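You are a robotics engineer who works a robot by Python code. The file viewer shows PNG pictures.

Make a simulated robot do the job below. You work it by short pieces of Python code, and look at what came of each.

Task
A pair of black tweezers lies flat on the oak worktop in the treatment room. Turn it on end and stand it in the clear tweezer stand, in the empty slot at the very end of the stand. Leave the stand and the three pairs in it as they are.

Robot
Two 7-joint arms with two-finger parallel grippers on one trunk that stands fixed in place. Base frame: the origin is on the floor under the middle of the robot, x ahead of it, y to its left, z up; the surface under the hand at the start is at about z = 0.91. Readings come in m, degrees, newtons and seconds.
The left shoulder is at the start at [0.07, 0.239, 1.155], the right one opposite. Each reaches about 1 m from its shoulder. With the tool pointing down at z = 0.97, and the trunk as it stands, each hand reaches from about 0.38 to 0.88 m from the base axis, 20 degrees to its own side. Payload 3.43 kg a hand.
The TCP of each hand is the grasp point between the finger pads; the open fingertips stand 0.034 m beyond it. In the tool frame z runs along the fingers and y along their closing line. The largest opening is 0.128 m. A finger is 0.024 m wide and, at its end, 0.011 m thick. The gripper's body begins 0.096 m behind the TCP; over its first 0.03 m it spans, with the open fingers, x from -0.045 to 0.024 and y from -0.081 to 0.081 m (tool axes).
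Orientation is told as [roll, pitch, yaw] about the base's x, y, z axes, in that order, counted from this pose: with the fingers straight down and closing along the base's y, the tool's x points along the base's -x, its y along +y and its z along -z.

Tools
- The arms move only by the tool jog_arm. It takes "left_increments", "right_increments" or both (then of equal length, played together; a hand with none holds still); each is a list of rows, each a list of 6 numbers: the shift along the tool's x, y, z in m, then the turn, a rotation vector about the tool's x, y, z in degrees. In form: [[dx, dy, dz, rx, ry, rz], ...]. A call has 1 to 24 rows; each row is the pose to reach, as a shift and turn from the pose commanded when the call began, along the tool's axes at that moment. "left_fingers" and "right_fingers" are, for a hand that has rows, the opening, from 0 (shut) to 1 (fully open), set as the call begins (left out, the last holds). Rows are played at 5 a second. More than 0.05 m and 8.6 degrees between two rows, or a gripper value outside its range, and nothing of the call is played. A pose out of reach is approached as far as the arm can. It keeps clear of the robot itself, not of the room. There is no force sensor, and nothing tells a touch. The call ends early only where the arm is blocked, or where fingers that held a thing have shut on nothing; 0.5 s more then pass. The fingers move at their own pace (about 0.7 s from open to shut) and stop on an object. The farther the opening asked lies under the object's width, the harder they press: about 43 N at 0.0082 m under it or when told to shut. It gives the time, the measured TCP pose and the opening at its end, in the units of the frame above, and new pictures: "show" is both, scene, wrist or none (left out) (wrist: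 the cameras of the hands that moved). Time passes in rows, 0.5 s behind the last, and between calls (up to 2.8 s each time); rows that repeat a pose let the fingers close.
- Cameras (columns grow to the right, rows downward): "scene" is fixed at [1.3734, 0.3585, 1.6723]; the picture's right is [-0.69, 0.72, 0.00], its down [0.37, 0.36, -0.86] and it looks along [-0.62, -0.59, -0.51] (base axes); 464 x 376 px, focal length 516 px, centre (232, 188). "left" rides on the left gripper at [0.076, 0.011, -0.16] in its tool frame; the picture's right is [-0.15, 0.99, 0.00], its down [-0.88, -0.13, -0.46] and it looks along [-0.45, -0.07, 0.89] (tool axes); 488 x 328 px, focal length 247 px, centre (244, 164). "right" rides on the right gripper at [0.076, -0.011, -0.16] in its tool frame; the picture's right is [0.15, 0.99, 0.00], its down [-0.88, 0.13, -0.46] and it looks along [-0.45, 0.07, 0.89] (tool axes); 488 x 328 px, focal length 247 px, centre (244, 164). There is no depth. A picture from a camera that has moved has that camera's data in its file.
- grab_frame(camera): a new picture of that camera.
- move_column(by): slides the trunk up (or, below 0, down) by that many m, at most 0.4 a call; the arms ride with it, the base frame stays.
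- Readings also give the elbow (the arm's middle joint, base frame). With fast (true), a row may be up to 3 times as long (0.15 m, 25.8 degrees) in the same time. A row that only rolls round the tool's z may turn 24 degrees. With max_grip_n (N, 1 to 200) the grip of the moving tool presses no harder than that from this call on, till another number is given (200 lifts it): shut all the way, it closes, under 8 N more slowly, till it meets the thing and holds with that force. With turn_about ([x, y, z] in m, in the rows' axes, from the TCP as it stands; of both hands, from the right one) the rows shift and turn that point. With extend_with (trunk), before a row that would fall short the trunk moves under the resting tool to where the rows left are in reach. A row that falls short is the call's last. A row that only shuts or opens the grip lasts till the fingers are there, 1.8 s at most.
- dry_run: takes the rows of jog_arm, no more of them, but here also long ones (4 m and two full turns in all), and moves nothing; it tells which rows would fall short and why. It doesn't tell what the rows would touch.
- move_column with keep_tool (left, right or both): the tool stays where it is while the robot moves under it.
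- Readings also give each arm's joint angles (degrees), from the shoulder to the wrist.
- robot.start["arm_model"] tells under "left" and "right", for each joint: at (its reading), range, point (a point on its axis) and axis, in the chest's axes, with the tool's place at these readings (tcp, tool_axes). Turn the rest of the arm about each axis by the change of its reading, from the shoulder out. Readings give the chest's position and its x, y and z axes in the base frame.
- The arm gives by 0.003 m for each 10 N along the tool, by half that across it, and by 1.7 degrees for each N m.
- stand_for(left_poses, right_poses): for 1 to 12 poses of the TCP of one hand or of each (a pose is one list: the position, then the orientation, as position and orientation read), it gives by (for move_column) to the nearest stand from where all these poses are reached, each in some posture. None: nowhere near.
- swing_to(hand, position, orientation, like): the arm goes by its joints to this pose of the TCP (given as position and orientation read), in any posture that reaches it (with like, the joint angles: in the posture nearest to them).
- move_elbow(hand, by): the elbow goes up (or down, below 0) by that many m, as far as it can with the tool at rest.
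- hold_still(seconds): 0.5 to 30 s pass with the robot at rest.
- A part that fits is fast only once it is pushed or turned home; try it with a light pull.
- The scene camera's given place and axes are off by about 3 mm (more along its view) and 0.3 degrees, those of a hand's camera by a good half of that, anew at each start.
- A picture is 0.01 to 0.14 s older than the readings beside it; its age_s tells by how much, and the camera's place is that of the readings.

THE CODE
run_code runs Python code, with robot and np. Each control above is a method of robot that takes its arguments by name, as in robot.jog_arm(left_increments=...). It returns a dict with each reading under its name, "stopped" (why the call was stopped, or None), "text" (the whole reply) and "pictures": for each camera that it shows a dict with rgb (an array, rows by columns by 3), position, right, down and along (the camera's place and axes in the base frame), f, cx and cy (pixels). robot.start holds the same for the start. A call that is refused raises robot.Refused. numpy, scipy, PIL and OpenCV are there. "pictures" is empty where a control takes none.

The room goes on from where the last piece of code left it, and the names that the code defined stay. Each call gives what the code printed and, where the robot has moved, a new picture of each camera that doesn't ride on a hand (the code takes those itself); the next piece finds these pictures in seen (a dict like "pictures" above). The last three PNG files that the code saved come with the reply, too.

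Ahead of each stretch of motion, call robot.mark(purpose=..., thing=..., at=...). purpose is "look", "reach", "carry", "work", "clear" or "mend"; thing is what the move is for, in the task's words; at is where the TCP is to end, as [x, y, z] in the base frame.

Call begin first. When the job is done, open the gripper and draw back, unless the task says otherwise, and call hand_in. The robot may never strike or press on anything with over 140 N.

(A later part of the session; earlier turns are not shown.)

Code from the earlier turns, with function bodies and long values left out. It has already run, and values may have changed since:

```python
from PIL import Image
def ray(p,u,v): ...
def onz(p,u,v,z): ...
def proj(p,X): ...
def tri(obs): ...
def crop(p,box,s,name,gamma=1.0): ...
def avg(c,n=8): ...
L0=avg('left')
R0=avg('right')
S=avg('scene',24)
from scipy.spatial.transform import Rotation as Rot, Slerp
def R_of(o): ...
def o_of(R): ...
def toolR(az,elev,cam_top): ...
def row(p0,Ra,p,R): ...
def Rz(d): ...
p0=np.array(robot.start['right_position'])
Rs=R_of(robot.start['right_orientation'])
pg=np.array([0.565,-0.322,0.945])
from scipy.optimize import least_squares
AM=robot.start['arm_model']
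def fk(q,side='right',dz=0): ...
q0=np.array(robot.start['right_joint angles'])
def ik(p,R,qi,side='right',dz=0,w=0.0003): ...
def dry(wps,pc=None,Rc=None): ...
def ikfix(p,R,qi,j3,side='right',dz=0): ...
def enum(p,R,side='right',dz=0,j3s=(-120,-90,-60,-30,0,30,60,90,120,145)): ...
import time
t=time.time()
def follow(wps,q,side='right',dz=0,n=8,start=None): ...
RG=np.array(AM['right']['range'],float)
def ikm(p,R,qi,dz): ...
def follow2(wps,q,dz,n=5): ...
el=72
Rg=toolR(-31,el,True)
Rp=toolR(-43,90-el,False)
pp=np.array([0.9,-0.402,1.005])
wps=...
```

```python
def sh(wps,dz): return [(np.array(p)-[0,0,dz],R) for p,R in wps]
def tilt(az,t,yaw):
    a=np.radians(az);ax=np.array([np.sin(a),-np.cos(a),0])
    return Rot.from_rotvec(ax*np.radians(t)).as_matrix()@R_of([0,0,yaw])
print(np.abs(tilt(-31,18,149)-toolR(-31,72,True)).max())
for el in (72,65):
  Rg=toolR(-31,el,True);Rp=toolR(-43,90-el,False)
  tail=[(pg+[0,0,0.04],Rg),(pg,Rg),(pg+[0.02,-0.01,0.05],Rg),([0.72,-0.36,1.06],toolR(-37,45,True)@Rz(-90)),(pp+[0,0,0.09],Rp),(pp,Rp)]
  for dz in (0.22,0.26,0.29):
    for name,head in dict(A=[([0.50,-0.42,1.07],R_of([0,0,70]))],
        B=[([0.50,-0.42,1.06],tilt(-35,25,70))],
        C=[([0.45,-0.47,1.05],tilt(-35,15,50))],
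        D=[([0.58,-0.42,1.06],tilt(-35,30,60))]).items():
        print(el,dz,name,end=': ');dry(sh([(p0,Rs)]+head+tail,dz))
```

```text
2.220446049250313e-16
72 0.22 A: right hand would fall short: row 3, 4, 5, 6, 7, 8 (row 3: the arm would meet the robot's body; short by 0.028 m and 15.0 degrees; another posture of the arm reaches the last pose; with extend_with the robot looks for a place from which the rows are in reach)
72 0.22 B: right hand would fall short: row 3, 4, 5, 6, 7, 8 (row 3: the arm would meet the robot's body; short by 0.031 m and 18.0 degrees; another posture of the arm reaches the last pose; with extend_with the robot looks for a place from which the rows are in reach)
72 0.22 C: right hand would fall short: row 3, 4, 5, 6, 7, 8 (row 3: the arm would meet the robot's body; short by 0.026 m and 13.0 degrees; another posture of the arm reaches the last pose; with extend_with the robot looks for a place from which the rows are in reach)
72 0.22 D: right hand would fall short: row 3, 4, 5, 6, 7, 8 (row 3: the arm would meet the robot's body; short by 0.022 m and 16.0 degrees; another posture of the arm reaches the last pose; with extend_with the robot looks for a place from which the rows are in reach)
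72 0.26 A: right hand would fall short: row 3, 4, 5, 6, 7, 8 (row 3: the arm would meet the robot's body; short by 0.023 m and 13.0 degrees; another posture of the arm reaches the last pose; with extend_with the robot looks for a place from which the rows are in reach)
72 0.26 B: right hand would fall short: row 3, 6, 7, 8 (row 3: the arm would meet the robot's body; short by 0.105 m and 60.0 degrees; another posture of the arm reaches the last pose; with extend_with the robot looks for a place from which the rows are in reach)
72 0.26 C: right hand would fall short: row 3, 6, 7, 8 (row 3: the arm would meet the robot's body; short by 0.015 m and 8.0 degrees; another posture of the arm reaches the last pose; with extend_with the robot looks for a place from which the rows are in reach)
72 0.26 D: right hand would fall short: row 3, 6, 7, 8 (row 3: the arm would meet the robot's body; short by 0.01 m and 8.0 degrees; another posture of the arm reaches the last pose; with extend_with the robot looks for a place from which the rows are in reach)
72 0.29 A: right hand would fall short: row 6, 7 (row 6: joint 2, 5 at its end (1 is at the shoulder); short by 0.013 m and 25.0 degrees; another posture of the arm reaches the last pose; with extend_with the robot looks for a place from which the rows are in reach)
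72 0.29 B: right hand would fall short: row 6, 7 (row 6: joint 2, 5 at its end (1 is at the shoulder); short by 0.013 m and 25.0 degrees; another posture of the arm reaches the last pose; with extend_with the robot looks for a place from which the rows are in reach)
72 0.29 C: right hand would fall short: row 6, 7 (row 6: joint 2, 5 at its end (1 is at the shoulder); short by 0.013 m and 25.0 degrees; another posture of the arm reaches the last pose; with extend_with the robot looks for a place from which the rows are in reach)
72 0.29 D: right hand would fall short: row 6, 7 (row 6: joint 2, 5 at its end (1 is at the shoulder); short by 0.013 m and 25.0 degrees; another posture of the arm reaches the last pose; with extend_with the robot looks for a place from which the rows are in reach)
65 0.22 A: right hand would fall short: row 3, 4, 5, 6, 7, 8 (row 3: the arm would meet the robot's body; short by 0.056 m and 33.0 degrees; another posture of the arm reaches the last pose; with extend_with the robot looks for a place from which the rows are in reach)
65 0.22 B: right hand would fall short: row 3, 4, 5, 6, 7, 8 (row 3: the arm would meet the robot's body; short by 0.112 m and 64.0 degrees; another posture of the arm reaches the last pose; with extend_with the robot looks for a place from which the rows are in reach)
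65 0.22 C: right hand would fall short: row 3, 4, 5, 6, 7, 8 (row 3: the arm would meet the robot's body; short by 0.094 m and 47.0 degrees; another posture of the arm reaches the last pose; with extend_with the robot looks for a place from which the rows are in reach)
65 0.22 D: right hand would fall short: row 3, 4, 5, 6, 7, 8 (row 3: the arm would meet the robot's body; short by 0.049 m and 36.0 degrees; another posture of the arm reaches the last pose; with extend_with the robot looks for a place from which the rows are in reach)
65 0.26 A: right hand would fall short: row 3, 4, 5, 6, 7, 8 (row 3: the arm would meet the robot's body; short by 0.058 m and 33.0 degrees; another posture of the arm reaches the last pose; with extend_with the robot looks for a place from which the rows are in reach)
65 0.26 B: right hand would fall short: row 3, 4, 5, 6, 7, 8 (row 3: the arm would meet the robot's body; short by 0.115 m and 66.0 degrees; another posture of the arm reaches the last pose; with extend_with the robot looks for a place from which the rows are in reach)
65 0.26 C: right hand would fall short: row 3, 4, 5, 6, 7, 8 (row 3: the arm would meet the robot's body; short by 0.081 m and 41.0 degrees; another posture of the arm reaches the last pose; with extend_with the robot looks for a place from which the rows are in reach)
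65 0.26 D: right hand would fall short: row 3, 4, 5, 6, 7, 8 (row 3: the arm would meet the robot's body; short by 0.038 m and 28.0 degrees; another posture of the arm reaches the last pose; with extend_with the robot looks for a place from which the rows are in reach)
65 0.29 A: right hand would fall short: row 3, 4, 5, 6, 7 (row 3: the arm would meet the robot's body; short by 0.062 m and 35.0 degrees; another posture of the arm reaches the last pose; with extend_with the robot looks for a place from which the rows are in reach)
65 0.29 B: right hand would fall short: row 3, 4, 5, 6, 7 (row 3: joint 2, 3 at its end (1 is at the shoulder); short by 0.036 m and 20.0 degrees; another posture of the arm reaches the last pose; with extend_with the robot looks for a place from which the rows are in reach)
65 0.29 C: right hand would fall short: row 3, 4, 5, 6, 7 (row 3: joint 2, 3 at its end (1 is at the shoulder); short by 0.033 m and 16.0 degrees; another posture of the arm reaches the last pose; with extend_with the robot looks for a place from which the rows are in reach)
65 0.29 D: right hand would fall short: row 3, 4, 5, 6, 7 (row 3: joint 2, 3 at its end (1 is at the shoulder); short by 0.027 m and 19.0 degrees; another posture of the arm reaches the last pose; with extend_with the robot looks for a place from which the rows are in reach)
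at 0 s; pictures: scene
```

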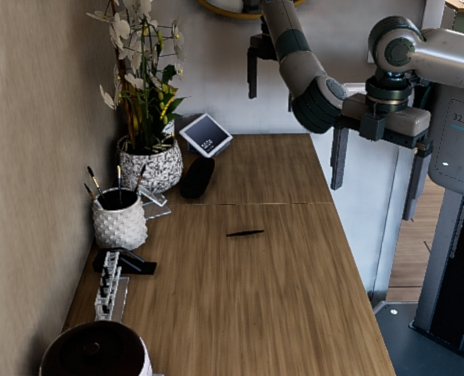

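```python
def TR(az,el,roll): return toolR(az,el,False)@Rz(-roll)   # roll 0: camera below/behind, 180: camera on top
def pose(v): return (np.array(v[:3],float),TR(*v[3:]))
def lin(a,b,n): return [np.array(a,float)+(np.array(b,float)-np.array(a,float))*t for t in np.linspace(0,1,n+1)[1:]]
print(o_of(TR(-31,90,31)),o_of(TR(-31,90,100)),o_of(TR(-31,75,180)))
for el in (72,75,78):
  for dz in (0.26,0.275,0.29):
   for azp in (-43,-35):
    v=[[*p0,-31,90,31],[0.5,-0.42,1.07,-31,82,100],[*(pg+[0,0,0.04]),-31,el,180],[*pg,-31,el,180]]
    a=[*(pg+[0.01,-0.005,0.04]),-31,el,180];b=[*(pp+[-0.03,0.03,0.09]),azp,90-el,360]
    v+=[a]+lin(a,b,8)+[[*(pp+[0,0,0.09]),azp,90-el,360],[*pp,azp,90-el,360]]
    print(el,dz,azp,end=': ');dry(sh([pose(x) for x in v],dz))
```

```text
[-0.  0.  0.] [ 0.  0. 69.] [  0.  15. 149.]
72 0.26 -43: right hand would fall short: row 3, 5, 6, 7, 8, 9, 10, 11, 12, 13, 14, 15 (row 3: the arm would meet the robot's body; short by 0.018 m and 10.0 degrees; another posture of the arm reaches the last pose; with extend_with the robot looks for a place from which the rows are in reach)
72 0.26 -35: right hand would fall short: row 3, 5, 6, 7, 8, 9, 10, 11, 12, 13, 14, 15 (row 3: the arm would meet the robot's body; short by 0.018 m and 10.0 degrees; another posture of the arm reaches the last pose; with extend_with the robot looks for a place from which the rows are in reach)
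72 0.275 -43: right hand would fall short: row 3, 6, 7, 8, 9, 10, 11, 12, 13, 14, 15 (row 3: the arm would meet the robot's body; short by 0.009 m and 5.0 degrees; another posture of the arm reaches the last pose; with extend_with the robot looks for a place from which the rows are in reach)
72 0.275 -35: right hand would fall short: row 3, 6, 7, 8, 9, 10, 11, 12, 13, 14, 15 (row 3: the arm would meet the robot's body; short by 0.009 m and 5.0 degrees; another posture of the arm reaches the last pose; with extend_with the robot looks for a place from which the rows are in reach)
72 0.29 -43: right hand would fall short: row 6, 7, 8, 9, 10, 11, 12, 13, 14, 15 (row 6: the arm would meet the robot's body; short by 0.019 m and 11.0 degrees; another posture of the arm reaches the last pose; with extend_with the robot looks for a place from which the rows are in reach)
72 0.29 -35: right hand would fall short: row 6, 7, 8, 9, 10, 11, 12, 13, 14, 15 (row 6: the arm would meet the robot's body; short by 0.016 m and 9.0 degrees; another posture of the arm reaches the last pose; with extend_with the robot looks for a place from which the rows are in reach)
75 0.26 -43: right hand would fall short: row 6, 7, 8, 9, 10, 11, 12, 13, 14, 15 (row 6: the arm would meet the robot's body; short by 0.03 m and 18.0 degrees; another posture of the arm reaches the last pose; with extend_with the robot looks for a place from which the rows are in reach)
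75 0.26 -35: right hand would fall short: row 6, 7, 8, 9, 10, 11, 12, 13, 14, 15 (row 6: the arm would meet the robot's body; short by 0.031 m and 19.0 degrees; another posture of the arm reaches the last pose; with extend_with the robot looks for a place from which the rows are in reach)
75 0.275 -43: right hand would fall short: row 6, 7, 8, 9, 10, 11, 12, 13, 14, 15 (row 6: the arm would meet the robot's body; short by 0.025 m and 15.0 degrees; another posture of the arm reaches the last pose; with extend_with the robot looks for a place from which the rows are in reach)
75 0.275 -35: right hand would fall short: row 6, 7, 8, 9, 10, 11, 12, 13, 14, 15 (row 6: the arm would meet the robot's body; short by 0.025 m and 15.0 degrees; another posture of the arm reaches the last pose; with extend_with the robot looks for a place from which the rows are in reach)
75 0.29 -43: right hand would fall short: row 6, 7, 8, 9, 10, 11, 12, 13, 14, 15 (row 6: the arm would meet the robot's body; short by 0.017 m and 10.0 degrees; another posture of the arm reaches the last pose; with extend_with the robot looks for a place from which the rows are in reach)
75 0.29 -35: right hand would fall short: row 6, 7, 8, 9, 10, 11, 12, 13, 14, 15 (row 6: the arm would meet the robot's body; short by 0.013 m and 8.0 degrees; another posture of the arm reaches the last pose; with extend_with the robot looks for a place from which the rows are in reach)
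78 0.26 -43: right hand would fall short: row 6, 7, 8, 9, 10, 11, 12, 13, 14, 15 (row 6: the arm would meet the robot's body; short by 0.019 m and 11.0 degrees; another posture of the arm reaches the last pose; with extend_with the robot looks for a place from which the rows are in reach)
78 0.26 -35: right hand would fall short: row 6, 7, 8, 9, 10, 11, 12, 13, 14, 15 (row 6: the arm would meet the robot's body; short by 0.014 m and 8.0 degrees; another posture of the arm reaches the last pose; with extend_with the robot looks for a place from which the rows are in reach)
78 0.275 -43: right hand would fall short: row 6, 7, 8, 9, 10, 11, 12, 13, 14, 15 (row 6: the arm would meet the robot's body; short by 0.028 m and 17.0 degrees; another posture of the arm reaches the last pose; with extend_with the robot looks for a place from which the rows are in reach)
78 0.275 -35: right hand would fall short: row 6, 7, 8, 9, 10, 11, 12, 13, 14, 15 (row 6: the arm would meet the robot's body; short by 0.028 m and 17.0 degrees; another posture of the arm reaches the last pose; with extend_with the robot looks for a place from which the rows are in reach)
78 0.29 -43: right hand would fall short: row 7, 8, 9, 10, 11, 12, 13, 14, 15 (row 7: joint 3, 7 at its end (1 is at the shoulder); short by 0.008 m and 54.0 degrees; another posture of the arm reaches the last pose; with extend_with the robot looks for a place from which the rows are in reach)
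78 0.29 -35: right hand would fall short: row 7, 8, 9, 10, 11, 12, 13, 14, 15 (row 7: joint 3, 7 at its end (1 is at the shoulder); short by 0.008 m and 52.0 degrees; another posture of the arm reaches the last pose; with extend_with the robot looks for a place from which the rows are in reach)
at 0 s; pictures: scene
```

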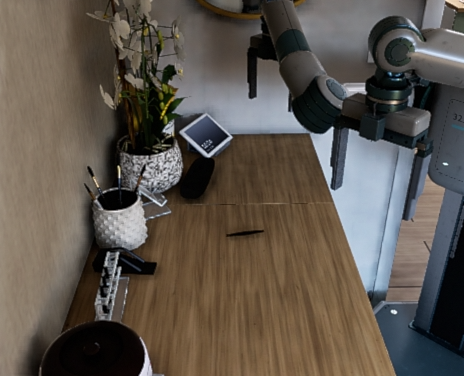

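```python
from scipy.interpolate import PchipInterpolator as PC
def spl(keys,n,ts=None):
    keys=np.array(keys,float);ts=np.linspace(0,1,len(keys)) if ts is None else ts
    return list(PC(ts,keys)(np.linspace(0,1,n+1)[1:]))
for el in (72,75):
  for dz in (0.275,0.29):
   for azp in (-43,-32):
    for azm,elm in ((-20,55),(-14,50)):
     v=[[*p0,-31,90,31],[0.5,-0.42,1.07,-31,82,100],[*(pg+[0,0,0.04]),-31,el,180],[*pg,-31,el,180]]
     a=[*(pg+[0.01,-0.005,0.03]),-31,el,180];m=[0.73,-0.38,1.05,azm,elm,255];b=[*(pp+[-0.03,0.02,0.09]),azp,90-el,360]
     v+=[a]+spl([a,m,b],8)+[[*(pp+[0,0,0.09]),azp,90-el,360],[*pp,azp,90-el,360]]
     print(el,dz,azp,azm,end=': ');dry(sh([pose(x) for x in v],dz))
follow2([pose(x) for x in v],q0,0.29,n=3)
```

```text
72 0.275 -43 -20: right hand would fall short: row 3, 7, 8, 9, 12, 13, 14, 15 (row 3: the arm would meet the robot's body; short by 0.009 m and 5.0 degrees; another posture of the arm reaches the last pose; with extend_with the robot looks for a place from which the rows are in reach)
72 0.275 -43 -14: right hand would fall short: row 3, 7, 8, 9, 11, 12, 13, 14, 15 (row 3: the arm would meet the robot's body; short by 0.009 m and 5.0 degrees; another posture of the arm reaches the last pose; with extend_with the robot looks for a place from which the rows are in reach)
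72 0.275 -32 -20: right hand would fall short: row 3, 7, 8, 9, 12, 13, 14, 15 (row 3: the arm would meet the robot's body; short by 0.009 m and 5.0 degrees; another posture of the arm reaches the last pose; with extend_with the robot looks for a place from which the rows are in reach)
72 0.275 -32 -14: right hand would fall short: row 3, 7, 8, 9, 12, 13, 14, 15 (row 3: the arm would meet the robot's body; short by 0.009 m and 5.0 degrees; another posture of the arm reaches the last pose; with extend_with the robot looks for a place from which the rows are in reach)
72 0.29 -43 -20: right hand would fall short: row 7, 8, 9, 12, 13, 14, 15 (row 7: joint 3, 7 at its end (1 is at the shoulder); short by 0.012 m and 68.0 degrees; another posture of the arm reaches the last pose; with extend_with the robot looks for a place from which the rows are in reach)
72 0.29 -43 -14: right hand would fall short: row 7, 8, 9, 11, 12, 13, 14, 15 (row 7: joint 3, 7 at its end (1 is at the shoulder); short by 0.009 m and 57.0 degrees; another posture of the arm reaches the last pose; with extend_with the robot looks for a place from which the rows are in reach)
72 0.29 -32 -20: right hand would fall short: row 7, 8, 9, 12, 13, 14, 15 (row 7: joint 3, 7 at its end (1 is at the shoulder); short by 0.012 m and 68.0 degrees; another posture of the arm reaches the last pose; with extend_with the robot looks for a place from which the rows are in reach)
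72 0.29 -32 -14: right hand would fall short: row 7, 8, 9, 11, 12, 13, 14, 15 (row 7: joint 3, 7 at its end (1 is at the shoulder); short by 0.009 m and 57.0 degrees; another posture of the arm reaches the last pose; with extend_with the robot looks for a place from which the rows are in reach)
75 0.275 -43 -20: right hand would fall short: row 7, 8, 9, 12, 13, 14, 15 (row 7: joint 3, 7 at its end (1 is at the shoulder); short by 0.012 m and 74.0 degrees; another posture of the arm reaches the last pose; with extend_with the robot looks for a place from which the rows are in reach)
75 0.275 -43 -14: right hand would fall short: row 7, 8, 9, 11, 12, 13, 14, 15 (row 7: joint 3, 7 at its end (1 is at the shoulder); short by 0.01 m and 60.0 degrees; another posture of the arm reaches the last pose; with extend_with the robot looks for a place from which the rows are in reach)
75 0.275 -32 -20: right hand would fall short: row 7, 8, 9, 12, 13, 14, 15 (row 7: joint 3, 7 at its end (1 is at the shoulder); short by 0.012 m and 74.0 degrees; another posture of the arm reaches the last pose; with extend_with the robot looks for a place from which the rows are in reach)
75 0.275 -32 -14: right hand would fall short: row 7, 8, 9, 11, 12, 13, 14, 15 (row 7: joint 3, 7 at its end (1 is at the shoulder); short by 0.01 m and 60.0 degrees; another posture of the arm reaches the last pose; with extend_with the robot looks for a place from which the rows are in reach)
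75 0.29 -43 -20: right hand would fall short: row 7, 8, 9, 12, 13, 14, 15 (row 7: joint 3, 7 at its end (1 is at the shoulder); short by 0.011 m and 73.0 degrees; another posture of the arm reaches the last pose; with extend_with the robot looks for a place from which the rows are in reach)
75 0.29 -43 -14: right hand would fall short: row 7, 8, 9, 11, 12, 13, 14, 15 (row 7: joint 3, 7 at its end (1 is at the shoulder); short by 0.01 m and 60.0 degrees; another posture of the arm reaches the last pose; with extend_with the robot looks for a place from which the rows are in reach)
75 0.29 -32 -20: right hand would fall short: row 7, 8, 9, 12, 13, 14, 15 (row 7: joint 3, 7 at its end (1 is at the shoulder); short by 0.011 m and 73.0 degrees; another posture of the arm reaches the last pose; with extend_with the robot looks for a place from which the rows are in reach)
75 0.29 -32 -14: right hand would fall short: row 7, 8, 9, 11, 12, 13, 14, 15 (row 7: joint 3, 7 at its end (1 is at the shoulder); short by 0.01 m and 60.0 degrees; another posture of the arm reaches the last pose; with extend_with the robot looks for a place from which the rows are in reach)
   [ 78. -12.  85. 134.  97. 100.  59.] 9.9 elbow [ 0.4872 -0.186   1.355 ]
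   [ 49. -24.  63. 118. 127. 107.  34.] -0.6 elbow [ 0.3865 -0.0954  1.1921]
   [ 21. -16.  25. 109. 154. 105.  -2.] 1.8 elbow [ 0.2495 -0.1346  1.0686]
   [ 19. -15.  25. 105. 156. 100.   0.] 7.1 elbow [ 0.2318 -0.1403  1.0591]
   [ 22. -16.  26. 106. 154. 103.  -2.] 7.4 elbow [ 0.2542 -0.1389  1.0696]
   [ 26. -15.  29. 104. 156.  99. -27.] 7.9 elbow [ 0.2803 -0.1445  1.0821]
   [ 31. -16.  34. 102. 157.  92. -54.] 6.8 elbow [ 0.3061 -0.1406  1.0994]
   [ 35. -17.  38.  99. 159.  85. -80.] 5.1 elbow [ 0.3273 -0.1351  1.1166]
   [  37.  -18.   41.   96.  161.   77. -104.] 2.8 elbow [ 0.3401 -0.1312  1.1283]
   [  37.  -17.   39.   92.  164.   68. -124.] -0.0 elbow [ 0.3407 -0.1375  1.1267]
   [  34.  -13.   30.   88.  165.   56. -138.] -0.6 elbow [ 0.3313 -0.1634  1.1119]
   [  33.   -8.   21.   80.  156.   44. -145.] 2.2 elbow [ 0.329  -0.1905  1.105 ]
   [  36.   -7.   15.   68.  129.   33. -142.] 15.2 elbow [ 0.3463 -0.1999  1.1176]
   [  41.   -4.   17.   59.  125.   30. -138.] 17.2 elbow [ 0.3746 -0.2187  1.1418]
   [  42.   -0.   11.   40.  100.   25. -102.] 19.3 elbow [ 0.3802 -0.2451  1.1469]
at 0 s; pictures: scene
```

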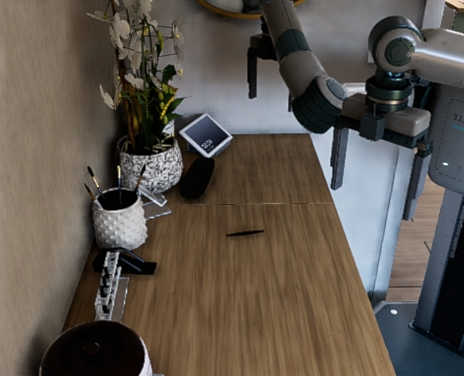

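```python
for dz in (0.29,):
  for nm,x in dict(mid=[0.5,-0.42,1.07,-31,82,100],grasp=[*pg,-31,75,180],c=[0.72,-0.38,1.03,-31,55,250],pre=[*(pp+[0,0,0.09]),-35,15,360],place=[*pp,-35,15,360]).items():
    print(nm);enum(*pose(x),dz=dz,j3s=(-90,-60,-30,0,15,30,60,90,120,145))
```

```text
mid
   [  71.   70.  -90.  118. -113.   76.  163.] [ 0.2369 -0.632   1.3861]
   [ 71.  70. -90. 118.  67. -76. -17.] [ 0.2369 -0.632   1.3861]
   [ 47.  68. -60. 118.  64. -86. -22.] [ 0.2187 -0.6261  1.3275]
   [  47.   68.  -60.  118. -116.   86.  158.] [ 0.2187 -0.6261  1.3275]
   [  26.   58.  -30.  118. -123.  100.  150.] [ 0.201  -0.5961  1.2423]
   [  26.   58.  -30.  118.   57. -100.  -30.] [ 0.201  -0.5961  1.2423]
   [ 47. -22.  60. 118. 129. 109.  36.] [ 0.3782 -0.1035  1.1778]
   [  47.  -22.   60.  118.  -51. -109. -144.] [ 0.3782 -0.1036  1.1776]
   [ 95. -22. 120. 118. 109.  60.  10.] [ 0.4775 -0.1036  1.4608]
   [  95.  -22.  120.  118.  -71.  -60. -170.] [ 0.4775 -0.1036  1.4607]
   [112.  -6. 145. 118. 106.  33.  -2.] [ 0.4765 -0.2107  1.5818]
grasp
   [ 58.  50. -90. 105.  48. -73. -85.] [ 0.3258 -0.5481  1.2877]
   [  58.   50.  -90.  105. -132.   73.   95.] [ 0.3258 -0.5481  1.2877]
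   [ 38.  46. -60. 105.  40. -86. -98.] [ 0.2769 -0.5309  1.2049]
   [  38.   46.  -60.  105. -140.   86.   82.] [ 0.2769 -0.531   1.2049]
   [  21.   33.  -30.  105. -154.   98.   63.] [ 0.2273 -0.4612  1.1111]
   [  21.   33.  -30.  105.   26.  -98. -117.] [ 0.2273 -0.4612  1.1111]
   [  14.    8.   -0.  105.    0. -106. -150.] [ 0.2019 -0.2982  1.0396]
   [ 16.  -8.  16. 105. 164. 103.  10.] [ 0.2162 -0.1919  1.0433]
   [  16.   -7.   15.  105.  -15. -104. -169.] [ 0.2148 -0.1981  1.0421]
   [ 21. -19.  30. 105. 153.  97.  -5.] [ 0.2424 -0.1142  1.0715]
   [ 94. -23. 145. 105. 129.  32. -77.] [ 0.4738 -0.0922  1.4442]
   [ 94. -23. 145. 105. -51. -32. 103.] [ 0.4738 -0.0921  1.4441]
c
   [  67.   46.  -90.   92.   37.  -71. -160.] [ 0.365  -0.5281  1.3224]
   [  67.   46.  -90.   92. -143.   71.   20.] [ 0.365  -0.5282  1.3224]
   [  49.   43.  -60.   92. -153.   80.    5.] [ 0.3319 -0.5108  1.2371]
   [ 34.  31. -30.  92.  13. -88. 165.] [ 0.3033 -0.4449  1.1471]
   [ 28.   9.   0.  92.  -8. -89. 137.] [ 0.2955 -0.3071  1.0847]
   [ 29.  -3.  15.  92. 161.  85. -58.] [ 0.307  -0.2241  1.0862]
   [ 29.  -3.  15.  92. -19. -85. 122.] [ 0.307  -0.2242  1.0862]
   [ 34. -14.  30.  92. 151.  79. -72.] [ 0.327  -0.1514  1.1116]
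   [ 34. -14.  30.  92. -29. -79. 108.] [ 0.327  -0.1515  1.1115]
   [  99.  -17.  145.   92.  146.   20. -165.] [ 0.4842 -0.1314  1.4842]
   [ 99. -17. 145.  92. -34. -20.  15.] [ 0.4842 -0.1313  1.4841]
pre
   [ 66.  27. -90.  57.  -6. -63. 106.] [ 0.4312 -0.4083  1.2827]
   [ 54.  24. -60.  57. 159.  60. -90.] [ 0.4037 -0.3918  1.2197]
   [ 54.  24. -60.  57. -21. -60.  90.] [ 0.4038 -0.3918  1.2198]
   [  44.   16.  -30.   57.  143.   52. -106.] [ 0.3824 -0.3408  1.1668]
   [ 44.  16. -30.  57. -37. -52.  74.] [ 0.3825 -0.3409  1.1668]
   [  41.    3.   -0.   57.  127.   40. -122.] [ 0.3754 -0.2609  1.1426]
   [ 41.   3.   0.  57. -53. -40.  58.] [ 0.3755 -0.261   1.1427]
   [  42.   -4.   15.   57.  119.   33. -130.] [ 0.3794 -0.2181  1.1468]
   [ 42.  -4.  15.  57. -61. -33.  50.] [ 0.3794 -0.2181  1.1468]
   [  44.  -10.   30.   57.  112.   25. -138.] [ 0.3878 -0.1793  1.1614]
   [ 44. -10.  30.  57. -68. -25.  42.] [ 0.3878 -0.1793  1.1614]
   [  54.  -19.   60.   57.  100.   10. -152.] [ 0.4134 -0.1253  1.2127]
   [ 54. -19.  60.  57. -80. -10.  28.] [ 0.4134 -0.1253  1.2127]
   [  66.  -22.   90.   57.   82.   -5. -158.] [ 0.4433 -0.1075  1.2773]
   [ 66. -22.  90.  57. -98.   5.  22.] [ 0.4433 -0.1075  1.2773]
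   [  78.  -19.  120.   57. -107.   20.    7.] [ 0.4717 -0.1253  1.3425]
   [  86.  -12.  145.   57. -118.   32.   -5.] [ 0.4903 -0.168   1.3885]
place
   [ 60.  19. -90.  37. -13. -53. 115.] [ 0.4291 -0.3467  1.2334]
   [ 51.  17. -60.  37. 148.  50. -77.] [ 0.4078 -0.3358  1.1963]
   [ 51.  17. -60.  37. -32. -50. 103.] [ 0.4079 -0.3358  1.1963]
   [ 45.  11. -30.  37. 127.  42. -88.] [ 0.3921 -0.3043  1.1671]
   [ 45.  11. -30.  37. -53. -42.  92.] [ 0.3922 -0.3043  1.1671]
   [ 43.   2.  -0.  37. 105.  33. -96.] [ 0.3871 -0.2587  1.1547]
   [ 43.   2.  -0.  37. -75. -33.  84.] [ 0.3871 -0.2588  1.1547]
   [ 44.  -2.  15.  37.  91.  27. -97.] [ 0.3895 -0.2347  1.1568]
   [ 44.  -2.  15.  37. -89. -27.  83.] [ 0.3895 -0.2347  1.1568]
   [ 45.  -6.  30.  37.  75.  22. -96.] [ 0.395  -0.2126  1.1644]
   [  45.   -6.   30.   37. -105.  -22.   84.] [ 0.395  -0.2126  1.1644]
   [ 51. -12.  60.  37.  25.  13. -73.] [ 0.413  -0.1801  1.1923]
   [  51.  -12.   60.   37. -155.  -13.  107.] [ 0.413  -0.1801  1.1923]
   [ 60. -14.  90.  37. 137. -15. 150.] [ 0.4356 -0.1687  1.2297]
   [ 60. -14.  90.  37. -43.  15. -30.] [ 0.4355 -0.1687  1.2296]
   [ 68. -12. 120.  37.  96. -24. 163.] [ 0.4573 -0.1801  1.2675]
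   [ 68. -12. 120.  37. -84.  24. -17.] [ 0.4573 -0.1801  1.2675]
   [ 73.  -7. 145.  37.  74. -33. 162.] [ 0.471  -0.206   1.2928]
   [  73.   -7.  145.   37. -106.   33.  -18.] [ 0.471  -0.2059  1.2929]
at 0 s; pictures: none, as the robot has not moved
```

```python
for el in (75,78):
  for dz in (0.26,0.29):
   for azp in (-43,-30):
    for azm,elm in ((-35,50),(-25,50)):
     v=[[*p0,-31,90,31],[0.5,-0.42,1.07,-31,82,100],[*(pg+[0,0,0.04]),-31,el,180],[*pg,-31,el,180]]
     a=[*(pg+[0.01,-0.005,0.03]),-31,el,180];m=[0.73,-0.38,1.05,azm,elm,90];b=[*(pp+[-0.03,0.02,0.09]),azp,90-el,0]
     v+=[a]+spl([a,m,b],12)+[[*(pp+[0,0,0.09]),azp,90-el,0],[*pp,azp,90-el,0]]
     print(el,dz,azp,azm,end=': ');dry(sh([pose(x) for x in v],dz))
```

```text
75 0.26 -43 -35: right hand would fall short: row 13, 14, 15, 16, 17, 18, 19 (row 13: the arm would meet the robot's body; short by 0.024 m and 17.0 degrees; another posture of the arm reaches the last pose; with extend_with the robot looks for a place from which the rows are in reach)
75 0.26 -43 -25: right hand would fall short: row 14, 15, 16, 17, 18, 19 (row 14: joint 2, 5 at its end (1 is at the shoulder); short by 0.024 m and 18.0 degrees; another posture of the arm reaches the last pose; with extend_with the robot looks for a place from which the rows are in reach)
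75 0.26 -30 -35: right hand would fall short: row 13, 14, 15, 16, 17, 18, 19 (row 13: joint 2, 5 at its end (1 is at the shoulder); short by 0.011 m and 8.0 degrees; another posture of the arm reaches the last pose; with extend_with the robot looks for a place from which the rows are in reach)
75 0.26 -30 -25: right hand would fall short: row 14, 15, 16, 17, 18, 19 (row 14: joint 2, 5 at its end (1 is at the shoulder); short by 0.019 m and 15.0 degrees; another posture of the arm reaches the last pose; with extend_with the robot looks for a place from which the rows are in reach)
75 0.29 -43 -35: right hand would fall short: row 13, 14, 15, 16, 17, 18, 19 (row 13: joint 2, 5 at its end (1 is at the shoulder); short by 0.02 m and 15.0 degrees; another posture of the arm reaches the last pose; with extend_with the robot looks for a place from which the rows are in reach)
75 0.29 -43 -25: right hand would fall short: row 13, 14, 15, 16, 17, 18, 19 (row 13: joint 2, 5 at its end (1 is at the shoulder); short by 0.007 m and 6.0 degrees; another posture of the arm reaches the last pose; with extend_with the robot looks for a place from which the rows are in reach)
75 0.29 -30 -35: right hand would fall short: row 13, 14, 15, 16, 17, 18, 19 (row 13: joint 2, 5 at its end (1 is at the shoulder); short by 0.018 m and 12.0 degrees; another posture of the arm reaches the last pose; with extend_with the robot looks for a place from which the rows are in reach)
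75 0.29 -30 -25: right hand would fall short: row 13, 14, 15, 16, 17, 18, 19 (row 13: joint 2, 5 at its end (1 is at the shoulder); short by 0.003 m and 3.0 degrees; another posture of the arm reaches the last pose; with extend_with the robot looks for a place from which the rows are in reach)
78 0.26 -43 -35: right hand would fall short: row 13, 14, 15, 16, 17, 18, 19 (row 13: joint 2, 5 at its end (1 is at the shoulder); short by 0.021 m and 15.0 degrees; another posture of the arm reaches the last pose; with extend_with the robot looks for a place from which the rows are in reach)
78 0.26 -43 -25: right hand would fall short: row 13, 14, 15, 16, 17, 18, 19 (row 13: joint 2, 5 at its end (1 is at the shoulder); short by 0.006 m and 5.0 degrees; another posture of the arm reaches the last pose; with extend_with the robot looks for a place from which the rows are in reach)
78 0.26 -30 -35: right hand would fall short: row 13, 14, 15, 16, 17, 18, 19 (row 13: joint 2, 5 at its end (1 is at the shoulder); short by 0.018 m and 12.0 degrees; another posture of the arm reaches the last pose; with extend_with the robot looks for a place from which the rows are in reach)
78 0.26 -30 -25: right hand would fall short: row 13, 14, 15, 16, 17, 18, 19 (row 13: joint 2, 5 at its end (1 is at the shoulder); short by 0.003 m and 3.0 degrees; another posture of the arm reaches the last pose; with extend_with the robot looks for a place from which the rows are in reach)
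78 0.29 -43 -35: right hand would fall short: row 13, 14, 15, 16, 17, 18, 19 (row 13: joint 2, 5 at its end (1 is at the shoulder); short by 0.024 m and 18.0 degrees; another posture of the arm reaches the last pose; with extend_with the robot looks for a place from which the rows are in reach)
78 0.29 -43 -25: right hand would fall short: row 13, 14, 15, 16, 17, 18, 19 (row 13: joint 2, 5 at its end (1 is at the shoulder); short by 0.006 m and 6.0 degrees; another posture of the arm reaches the last pose; with extend_with the robot looks for a place from which the rows are in reach)
78 0.29 -30 -35: right hand would fall short: row 13, 14, 15, 16, 17, 18, 19 (row 13: joint 2, 5 at its end (1 is at the shoulder); short by 0.024 m and 16.0 degrees; another posture of the arm reaches the last pose; with extend_with the robot looks for a place from which the rows are in reach)
78 0.29 -30 -25: right hand would fall short: row 13, 14, 15, 16, 17, 18, 19 (row 13: joint 2, 5 at its end (1 is at the shoulder); short by 0.007 m and 6.0 degrees; another posture of the arm reaches the last pose; with extend_with the robot looks for a place from which the rows are in reach)
at 0 s; pictures: scene
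```

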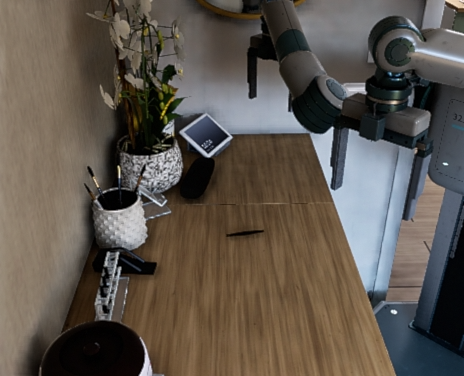

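```python
def dryt(wps,pc=None,Rc=None):
    pc=p0 if pc is None else pc; Rc=Rs if Rc is None else Rc
    try: return robot.dry_run(right_increments=[row(pc,Rc,*w) for w in wps])['text'].split('; another')[0]
    except Exception as e: return 'ERR '+str(e)
el=76
for dz in (0.26,0.29):
   for azp in (-43,):
    for azm in (-42,-50,-58,-66):
     for rl in (0,360):
      v=[[*p0,-31,90,31],[0.5,-0.42,1.07,-31,82,100],[*(pg+[0,0,0.04]),-31,el,180],[*pg,-31,el,180]]
      a=[*(pg+[0.01,-0.005,0.03]),-31,el,180];m=[0.73,-0.38,1.05,azm,50,(180+rl)/2];b=[*(pp+[-0.03,0.02,0.09]),azp,90-el,rl]
      v+=[a]+spl([a,m,b],12)+[[*(pp+[0,0,0.09]),azp,90-el,0],[*pp,azp,90-el,0]]
      print(el,dz,azp,azm,rl,dryt(sh([pose(x) for x in v],dz)))
```

```text
76 0.26 -43 -42 0 right hand would fall short: row 12, 13, 14, 15, 16, 17, 18, 19 (row 12: the arm would meet the robot's body; short by 0.007 m and 4.0 degrees
76 0.26 -43 -42 360 right hand would fall short: row 8, 9, 10, 11, 12, 13, 14, 15, 16, 17, 18, 19 (row 8: joint 3, 7 at its end (1 is at the shoulder); short by 0.008 m and 68.0 degrees
76 0.26 -43 -50 0 right hand would fall short: row 12, 13, 14, 15, 16, 17, 18, 19 (row 12: the arm would meet the robot's body; short by 0.018 m and 11.0 degrees
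76 0.26 -43 -50 360 right hand would fall short: row 8, 9, 10, 11, 12, 13, 14, 15, 16, 17, 18, 19 (row 8: joint 3, 7 at its end (1 is at the shoulder); short by 0.008 m and 76.0 degrees
76 0.26 -43 -58 0 right hand would fall short: row 12, 13, 14, 15, 16, 17 (row 12: joint 2, 7 at its end (1 is at the shoulder); short by 0.012 m and 8.0 degrees
76 0.26 -43 -58 360 right hand would fall short: row 9, 10, 11, 12, 13, 14, 15, 16, 17, 18, 19 (row 9: joint 3, 7 at its end (1 is at the shoulder); short by 0.007 m and 69.0 degrees
76 0.26 -43 -66 0 right hand would fall short: row 12, 13, 14, 15, 16, 17 (row 12: joint 2, 7 at its end (1 is at the shoulder); short by 0.019 m and 12.0 degrees
76 0.26 -43 -66 360 right hand would fall short: row 10, 11, 12 (row 10: joint 3, 7 at its end (1 is at the shoulder); short by 0.007 m and 63.0 degrees
76 0.29 -43 -42 0 right hand would fall short: row 13, 14, 15, 16, 17, 18, 19 (row 13: joint 2, 5 at its end (1 is at the shoulder); short by 0.024 m and 16.0 degrees
76 0.29 -43 -42 360 right hand would fall short: row 8, 9, 10, 11, 13, 14, 15, 16, 17, 18, 19 (row 8: joint 3, 7 at its end (1 is at the shoulder); short by 0.007 m and 68.0 degrees
76 0.29 -43 -50 0 right hand would fall short: row 12, 13, 14, 15, 16, 17, 18, 19 (row 12: joint 2, 5 at its end (1 is at the shoulder); short by 0.004 m and 3.0 degrees
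76 0.29 -43 -50 360 right hand would fall short: row 8, 9, 10, 11, 12, 13, 14, 15, 16, 17 (row 8: joint 3, 7 at its end (1 is at the shoulder); short by 0.007 m and 73.0 degrees
76 0.29 -43 -58 0 right hand would fall short: row 12, 13, 14, 15, 16, 17 (row 12: joint 2, 7 at its end (1 is at the shoulder); short by 0.013 m and 8.0 degrees
76 0.29 -43 -58 360 right hand would fall short: row 9, 10, 11, 12, 13, 14 (row 9: joint 3, 7 at its end (1 is at the shoulder); short by 0.007 m and 63.0 degrees
76 0.29 -43 -66 0 right hand would fall short: row 12, 13, 14, 15, 16, 17 (row 12: joint 2, 7 at its end (1 is at the shoulder); short by 0.019 m and 12.0 degrees
76 0.29 -43 -66 360 right hand would fall short: row 10, 11, 12 (row 10: joint 3, 7 at its end (1 is at the shoulder); short by 0.007 m and 57.0 degrees
at 0 s; pictures: scene
```

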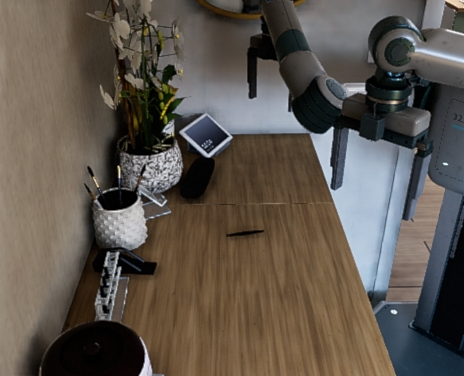

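```python
def ortho(R): return Rot.from_matrix(R).as_matrix()
el=76
for dz in (0.26,0.29):
  qg,e=ikfix(*pose([*(pg+[0.01,-0.005,0.03]),-31,el,180]),np.array([94,-22,145,105,129,32,-77.]),145,dz=dz);print(np.round(qg),e)
  for azp in (-35,-43,-50):
    b=[*(pp+[-0.03,0.02,0.09]),azp,90-el,0]
    for fam,qi in dict(A=[86,-14,145,57,-118,32,-5.],B=[86,-14,145,57,62,-32,165.]).items():
      qb,e=ikfix(*pose(b),np.array(qi),145,dz=dz)
      w=[pose(x) for x in [[*p0,-31,90,31],[0.5,-0.42,1.07,-31,82,100],[*(pg+[0,0,0.04]),-31,el,180],[*pg,-31,el,180]]]
      for t in np.linspace(0,1,14):
        q=qg+(qb-qg)*t
        if fam=='A': q[5]-=20*np.sin(np.pi*t)
        P_,R_,_=fk(q,dz=dz);w.append((P_,ortho(R_)))
      w+=[pose([*(pp+[0,0,0.09]),azp,90-el,0]),pose([*pp,azp,90-el,0])]
      print(dz,azp,fam,np.round(qb),round(e,3),w[10][0],dryt(sh(w,dz)))
```

```text
[101. -22. 145. 109. 117.  32. -70.] 1.8146902938815263e-13
0.26 -35 A [  91.  -18.  145.   70. -124.   35.    5.] 0.0 [ 0.6149 -0.4201  0.9826] right hand would fall short: row 8, 9, 10, 11, 12, 17, 18, 19 (row 8: joint 3, 7 at its end (1 is at the shoulder); short by 0.005 m and 73.0 degrees
0.26 -35 B [ 91. -17. 147.  65.  66. -35. 172.] 0.191 [ 0.6851 -0.3942  0.9786] right hand would fall short: row 13, 14, 15, 16, 17, 18, 19, 20 (row 13: joint 2 at its end (1 is at the shoulder); short by 0.009 m and 5.0 degrees
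0.26 -43 A [  90.  -18.  145.   64. -102.   35.  -14.] 0.0 [ 0.6374 -0.4006  0.9737] right hand would fall short: row 8, 9, 10, 11, 12, 13 (row 8: joint 3, 7 at its end (1 is at the shoulder); short by 0.005 m and 76.0 degrees
0.26 -43 B [ 90. -18. 145.  64.  78. -35. 166.] 0.0 [ 0.6912 -0.392   0.9815] right hand would fall short: row 13 (row 13: the arm would meet the robot's body; short by 0.014 m and 8.0 degrees
0.26 -50 A [ 88. -18. 145.  57. -84.  38. -30.] 0.0 [ 0.6552 -0.3832  0.9643] right hand would fall short: row 8, 9, 10, 11, 12, 13, 14 (row 8: joint 3, 7 at its end (1 is at the shoulder); short by 0.005 m and 79.0 degrees
0.26 -50 B [ 88. -18. 145.  57.  96. -38. 150.] 0.0 [ 0.7137 -0.3853  0.9822] right hand would fall short: row 14 (row 14: the arm would meet the robot's body; short by 0.025 m and 16.0 degrees
[ 98. -22. 145. 106. 121.  32. -72.] 1.1957836142686218e-10
0.29 -35 A [  88.  -17.  145.   66. -122.   36.    3.] 0.0 [ 0.6128 -0.4148  0.9778] right hand would fall short: row 8, 9, 10, 11, 12, 16, 17, 18, 19, 20 (row 8: joint 3, 7 at its end (1 is at the shoulder); short by 0.004 m and 74.0 degrees
0.29 -35 B [ 87. -15. 147.  62.  66. -36. 172.] 0.163 [ 0.6821 -0.3937  0.9761] right hand would fall short: row 13, 14, 15, 16, 17, 18, 19, 20 (row 13: the arm would meet the robot's body; short by 0.005 m and 3.0 degrees
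0.29 -43 A [  86.  -17.  145.   60. -101.   36.  -15.] 0.0 [ 0.6351 -0.3948  0.9685] right hand would fall short: row 8, 9, 10, 11, 12, 13, 17 (row 8: joint 3, 7 at its end (1 is at the shoulder); short by 0.004 m and 77.0 degrees
0.29 -43 B [ 86. -17. 145.  60.  79. -36. 165.] 0.0 [ 0.6905 -0.3903  0.9788] right hand would fall short: row 13 (row 13: the arm would meet the robot's body; short by 0.006 m and 3.0 degrees
0.29 -50 A [ 85. -17. 145.  53. -83.  39. -31.] 0.0 [ 0.6531 -0.3765  0.9585] right hand would fall short: row 8, 9, 10, 11, 12, 13, 14, 20 (row 8: joint 3, 7 at its end (1 is at the shoulder); short by 0.005 m and 79.0 degrees; the last pose is in reach with the trunk moved by -0.05 m; with extend_with the robot looks for a place from which the rows are in reach)
0.29 -50 B [ 85. -17. 145.  53.  97. -39. 149.] 0.0 [ 0.713  -0.3836  0.9789] right hand would fall short: row 20 (row 20: the arm is stretched; short by 0.027 m and 0.0 degrees; the last pose is in reach with the trunk moved by -0.05 m; with extend_with the robot looks for a place from which the rows are in reach)
at 0 s; pictures: scene
```

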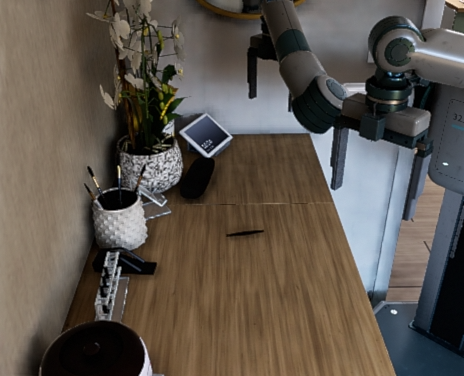

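```python
def mkrows(wps,pc,Rc):
    out=[];prev=np.zeros(3)
    for w in wps:
        r=np.array(row(pc,Rc,*w));v=r[3:];n=np.linalg.norm(v)
        if n>1e-6:
            alt=v*(n-360)/n
            if np.linalg.norm(alt-prev)<np.linalg.norm(v-prev): v=alt
        prev=v;out.append([float(x) for x in np.r_[r[:3],v]])
    return out
def dryt(wps,pc=None,Rc=None):
    pc=p0 if pc is None else pc; Rc=Rs if Rc is None else Rc
    try: return robot.dry_run(right_increments=mkrows(wps,pc,Rc))['text'].split('; another')[0]
    except Exception as e: return 'ERR '+str(e)
el=76
for dz in (0.26,0.29):
   for azp in (-40,):
    for azm in (-20,-35,-50,-58,-66,-74):
     for rl in (360,):
      v=[[*p0,-31,90,31],[0.5,-0.42,1.07,-31,82,100],[*(pg+[0,0,0.04]),-31,el,180],[*pg,-31,el,180]]
      a=[*(pg+[0.01,-0.005,0.03]),-31,el,180];m=[0.73,-0.39,1.05,azm,50,(180+rl)/2];b=[*(pp+[-0.03,0.02,0.09]),azp,90-el,rl]
      v+=[a]+spl([a,m,b],12)+[[*(pp+[0,0,0.09]),azp,90-el,0],[*pp,azp,90-el,0]]
      print(el,dz,azp,azm,rl,dryt(sh([pose(x) for x in v],dz)))
```

```text
76 0.26 -40 -20 360 right hand would fall short: row 11, 12, 13, 14, 15, 16, 17, 18, 19 (row 11: joint 2, 7 at its end (1 is at the shoulder); short by 0.009 m and 7.0 degrees
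76 0.26 -40 -35 360 right hand would fall short: row 11, 12, 13, 14, 15, 16, 17, 18, 19 (row 11: the arm would meet the robot's body; short by 0.013 m and 10.0 degrees
76 0.26 -40 -50 360 right hand would fall short: row 12, 13, 14, 15, 16, 17, 18, 19 (row 12: the arm would meet the robot's body; short by 0.024 m and 20.0 degrees
76 0.26 -40 -58 360 right hand would fall short: row 13 (row 13: the arm would meet the robot's body; short by 0.02 m and 17.0 degrees
76 0.26 -40 -66 360 every row is in reach
76 0.26 -40 -74 360 every row is in reach
76 0.29 -40 -20 360 right hand would fall short: row 11, 12, 13, 14, 15, 16, 17, 18, 19 (row 11: joint 2, 7 at its end (1 is at the shoulder); short by 0.009 m and 7.0 degrees
76 0.29 -40 -35 360 right hand would fall short: row 12, 13, 14, 15, 16, 17, 18, 19 (row 12: joint 2, 7 at its end (1 is at the shoulder); short by 0.023 m and 22.0 degrees
76 0.29 -40 -50 360 right hand would fall short: row 12, 13, 14, 15, 16, 17, 18, 19 (row 12: the arm would meet the robot's body; short by 0.024 m and 21.0 degrees
76 0.29 -40 -58 360 every row is in reach
76 0.29 -40 -66 360 every row is in reach
76 0.29 -40 -74 360 every row is in reach
at 0 s; pictures: scene
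```

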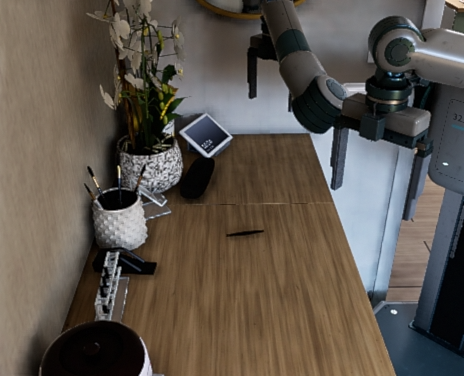

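```python
robot.mark(purpose='reach',thing='black tweezers',at=[0.575,-0.329,0.946])
r=robot.move_column(by=0.28,keep_tool='both');print(r['text'])
pc=np.array(r['right_position']);Rc=R_of(r['right_orientation'])
el=76
v=[[0.5,-0.42,1.07,-31,82,100],[*(pg+[0,0,0.04]),-31,el,180],[*pg,-31,el,180]]
a=[*(pg+[0.01,-0.005,0.03]),-31,el,180];m=[0.73,-0.39,1.05,-68,50,270];b=[*(pp+[-0.03,0.02,0.09]),-40,90-el,360]
v+=[a]+spl([a,m,b],12)+[[*(pp+[0,0,0.09]),-40,90-el,0],[*pp,-40,90-el,0]]
print(dryt([pose(x) for x in v],pc,Rc))
for p,uvs in ((S,[(263.9,230.8),(226.2,235.5)]),(L0,[(51.7,49.8),(45.6,100.6)]),(R0,[(306.5,206)])):
    for uv in uvs: print(onz(p,*uv,0.912),onz(p,*uv,0.916))
```

```text
time: 4.7
left_position: [0.6651, 0.0044, 1.2228]
left_orientation: [0.0, 0.2, 0.1]
left_grip_width: 0.128
left_joint angles: [103.5, 10.9, -108.1, 78.9, -73.8, 77.7, -115.7]
left_elbow: [0.4858, 0.2879, 1.5268]
right_position: [0.3423, -0.4859, 1.1743]
right_orientation: [0.0, 0.1, 0.1]
right_grip_width: 0.1281
right_joint angles: [72.4, -10.1, 78.4, 135.0, 96.8, 108.1, 57.9]
right_elbow: [0.4776, -0.1971, 1.3103]
trunk travel left (down, up): [-0.915, 0.025]
chest position: [0.0061, -0.0011, 1.4342]
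chest axes: [[1.0, 0.0, -0.0044], [0.0, 1.0, 0.0006], [0.0044, -0.0006, 1.0]]
every row is in reach
[ 0.554  -0.3182  0.912 ] [ 0.5584 -0.3147  0.916 ]
[ 0.6341 -0.3726  0.912 ] [ 0.6379 -0.3688  0.916 ]
[ 0.5612 -0.3161  0.912 ] [ 0.5615 -0.3133  0.916 ]
[ 0.6413 -0.3705  0.912 ] [ 0.6409 -0.3673  0.916 ]
[ 0.5571 -0.3208  0.912 ] [ 0.5543 -0.3225  0.916 ]
at 5 s; pictures: scene
```

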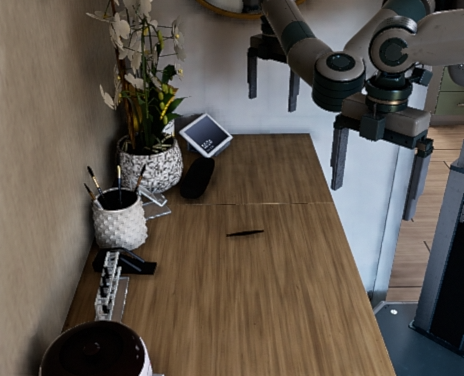

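```python
CMD={'p':pc.copy(),'R':Rc.copy()}
def check(wps):
    p,R=CMD['p'],CMD['R'];mx=[0,0]
    for p1,R1 in wps:
        mx=[max(mx[0],np.linalg.norm(p1-p)),max(mx[1],np.degrees(Rot.from_matrix(R.T@R1).magnitude()))];p,R=p1,R1
    return mx
def go(wps,**kw):
    r=robot.jog_arm(right_increments=mkrows(wps,CMD['p'],CMD['R']),**kw)
    CMD['p'],CMD['R']=np.array(wps[-1][0]),wps[-1][1]
    print('stopped',r['stopped'],'| t',r['time']);print('cmd ',CMD['p'],o_of(CMD['R']))
    print('meas',r['right_position'],r['right_orientation'],r['right_grip_width'],r['right_joint angles'],r['chest position'])
    return r
def ease(keys,n,ts=None,k=0.35):
    keys=np.array(keys,float);ts=np.linspace(0,1,len(keys)) if ts is None else ts
    t=np.linspace(0,1,n+1)[1:];t=t-k*np.sin(2*np.pi*t)/(2*np.pi)
    return list(PC(ts,keys)(t))
vpre=[0.562,-0.321,0.992,-33.5,77,180]
w=[pose(x) for x in ease([[*pc,-33.5,90,33.6],[0.475,-0.412,1.07,-33.5,83,105],vpre],24,k=0.3)]
print(check(w),dryt(w,CMD['p'],CMD['R']))
if 'every row' in dryt(w,CMD['p'],CMD['R']):
    robot.mark(purpose='reach',thing='black tweezers',at=[0.562,-0.321,0.946])
    r=go(w,right_fingers=0.3)
    R1=avg('right');r1=r
    crop(R1,(0,0,488,328),2,'a.png',0.8)
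    print(proj(R1,[0.558,-0.318,0.912]),proj(R1,[0.639,-0.37,0.914]))
    crop(R1,(190,30,300,170),7,'b.png',0.5)
```

```text
[np.float64(0.017958624768466814), np.float64(7.956580078787701)] every row is in reach
stopped None | t 12.4
cmd  [ 0.562 -0.321  0.992] [  0.   13.  146.5]
meas [0.5619, -0.3207, 0.9949] [0.0, 13.1, 146.4] 0.0381 [101.9, -23.2, 145.8, 111.3, 119.5, 32.5, -69.8] [0.0065, -0.0005, 1.4351]
[239.4797 143.9447] [252.2611  43.8049]
at 12 s; pictures: scene, a.png, b.png
```

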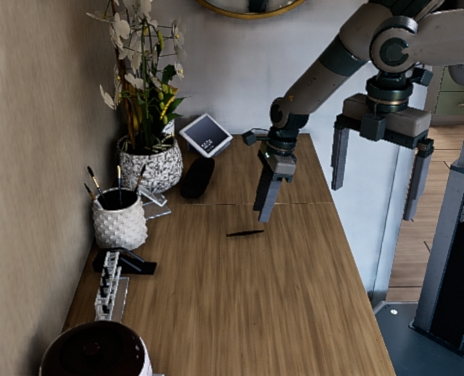

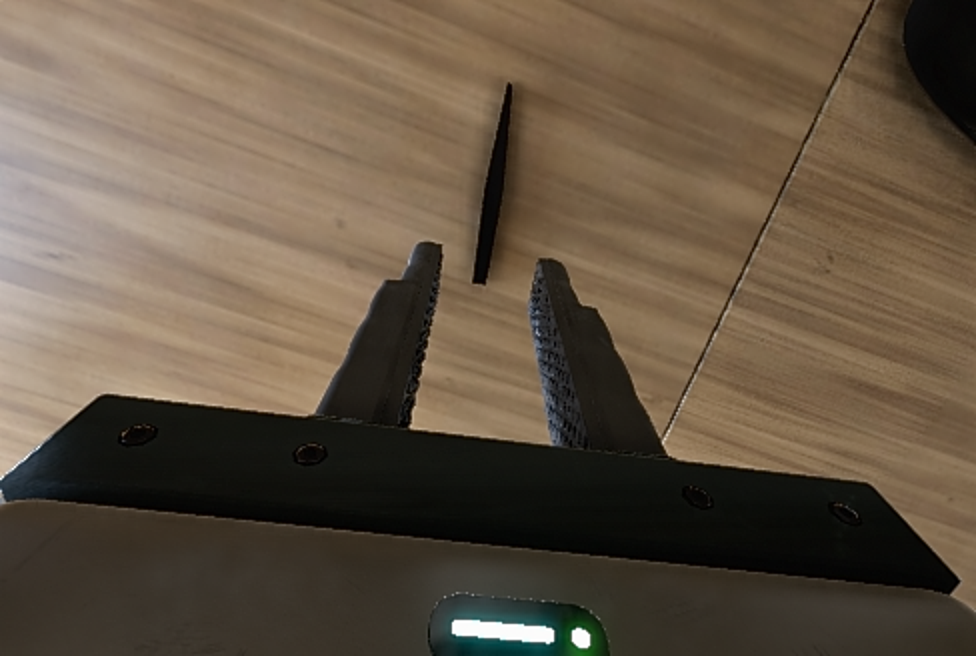

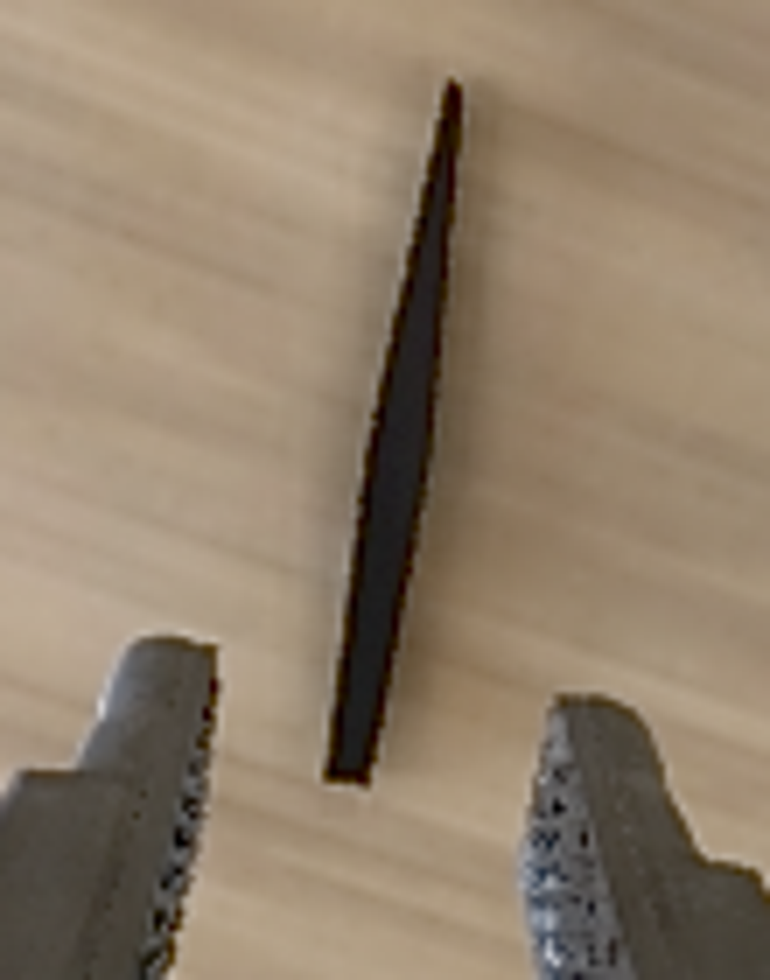

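```python
import cv2
def meas(r): return np.array(r['right_position']),R_of(r['right_orientation'])
pm,Rm=meas(r1)
print('cam in tool',Rm.T@(R1['position']-pm),Rm.T@R1['right'],Rm.T@R1['down'],Rm.T@R1['along'])
for sy in(-1,1):
    for sx in (1,-1): print('R1',sy,sx,proj(R1,pm+Rm@[sx*0.012,sy*0.01905,0.034]),' R0',proj(R0,p0+Rs@[sx*0.012,sy*0.064,0.034]))
print('obs R1',(190+217/7,30+648/7),(190+555/7,30+697/7))
print('obs R0',(110+222/4,100+57/4),(110+224/4,100+166/4),(110+849/4,100+148/4),(110+819/4,100+243/4))
hR=(190+347/7,30+782/7);tR=(190+455/7,30+79/7)
print(tri([(R1,*hR),(S,263.9,230.8),(L0,51.7,49.8),(R0,306.5,206)]))
print(tri([(R1,*hR),(R0,306.5,206)]))
print(tri([(R1,*tR),(S,226.2,235.5),(L0,45.6,100.6)]))
for z in (0.908,0.912,0.916): print(onz(R1,*hR,z),onz(R1,*tR,z))
def orthoimg(p,x0,y0,n,res,z):
    X,Y=np.meshgrid(x0+res*np.arange(n[0]),y0+res*np.arange(n[1]));D=np.stack([X,Y,np.full_like(X,z)],-1)-p['position']
    zz=D@p['along'];u=p['cx']+p['f']*(D@p['right'])/zz-0.5;v=p['cy']+p['f']*(D@p['down'])/zz-0.5
    return cv2.remap(p['rgb'].astype(np.float32),u.astype(np.float32),v.astype(np.float32),cv2.INTER_CUBIC)
L1=avg('left')
ims=[orthoimg(p,0.35,-0.55,(400,480),0.001,0.91) for p in (R0,R1,L0)]
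Image.fromarray(np.clip(np.hstack(ims)*1.4,0,255).astype(np.uint8)).save('a.png')
crop(L1,(0,0,120,120),8,'b.png',0.7)
S1=avg('scene');crop(S1,(215,115,315,245),8,'c.png',0.7)
```

```text
cam in tool [ 0.0754 -0.0101 -0.1587] [0.1483 0.9889 0.0001] [-0.8793  0.132  -0.4576] [-0.4525  0.0678  0.8892]
R1 -1 1 [221.4403 122.3383]  R0 [166.3301 116.1472]
R1 -1 -1 [218.4234 149.2836]  R0 [166.1873 143.6372]
R1 1 1 [267.8057 129.0217]  R0 [321.1053 138.1973]
R1 1 -1 [262.4606 155.2993]  R0 [313.2511 163.5152]
obs R1 (221.0, 122.57142857142857) (269.2857142857143, 129.57142857142856)
obs R0 (165.5, 114.25) (166.0, 141.5) (322.25, 137.0) (314.75, 160.75)
(array([ 0.5587, -0.3183,  0.9113]), [array([-0.1,  1.3]), array([-1.3,  1. ]), array([-1.6, -1.4]), array([0.8, 0.6])])
(array([ 0.5596, -0.3191,  0.9083]), [array([ 0.1, -0.2]), array([0.1, 0. ])])
(array([ 0.6395, -0.3703,  0.9151]), [array([-2.6,  1.6]), array([-0.9,  0.3]), array([-1.6, -0.6])])
[ 0.5595 -0.3189  0.908 ] [ 0.6409 -0.3742  0.908 ]
[ 0.5601 -0.3191  0.912 ] [ 0.6402 -0.3736  0.912 ]
[ 0.5607 -0.3193  0.916 ] [ 0.6396 -0.3729  0.916 ]
at 12 s; pictures: a.png, b.png, c.png
```

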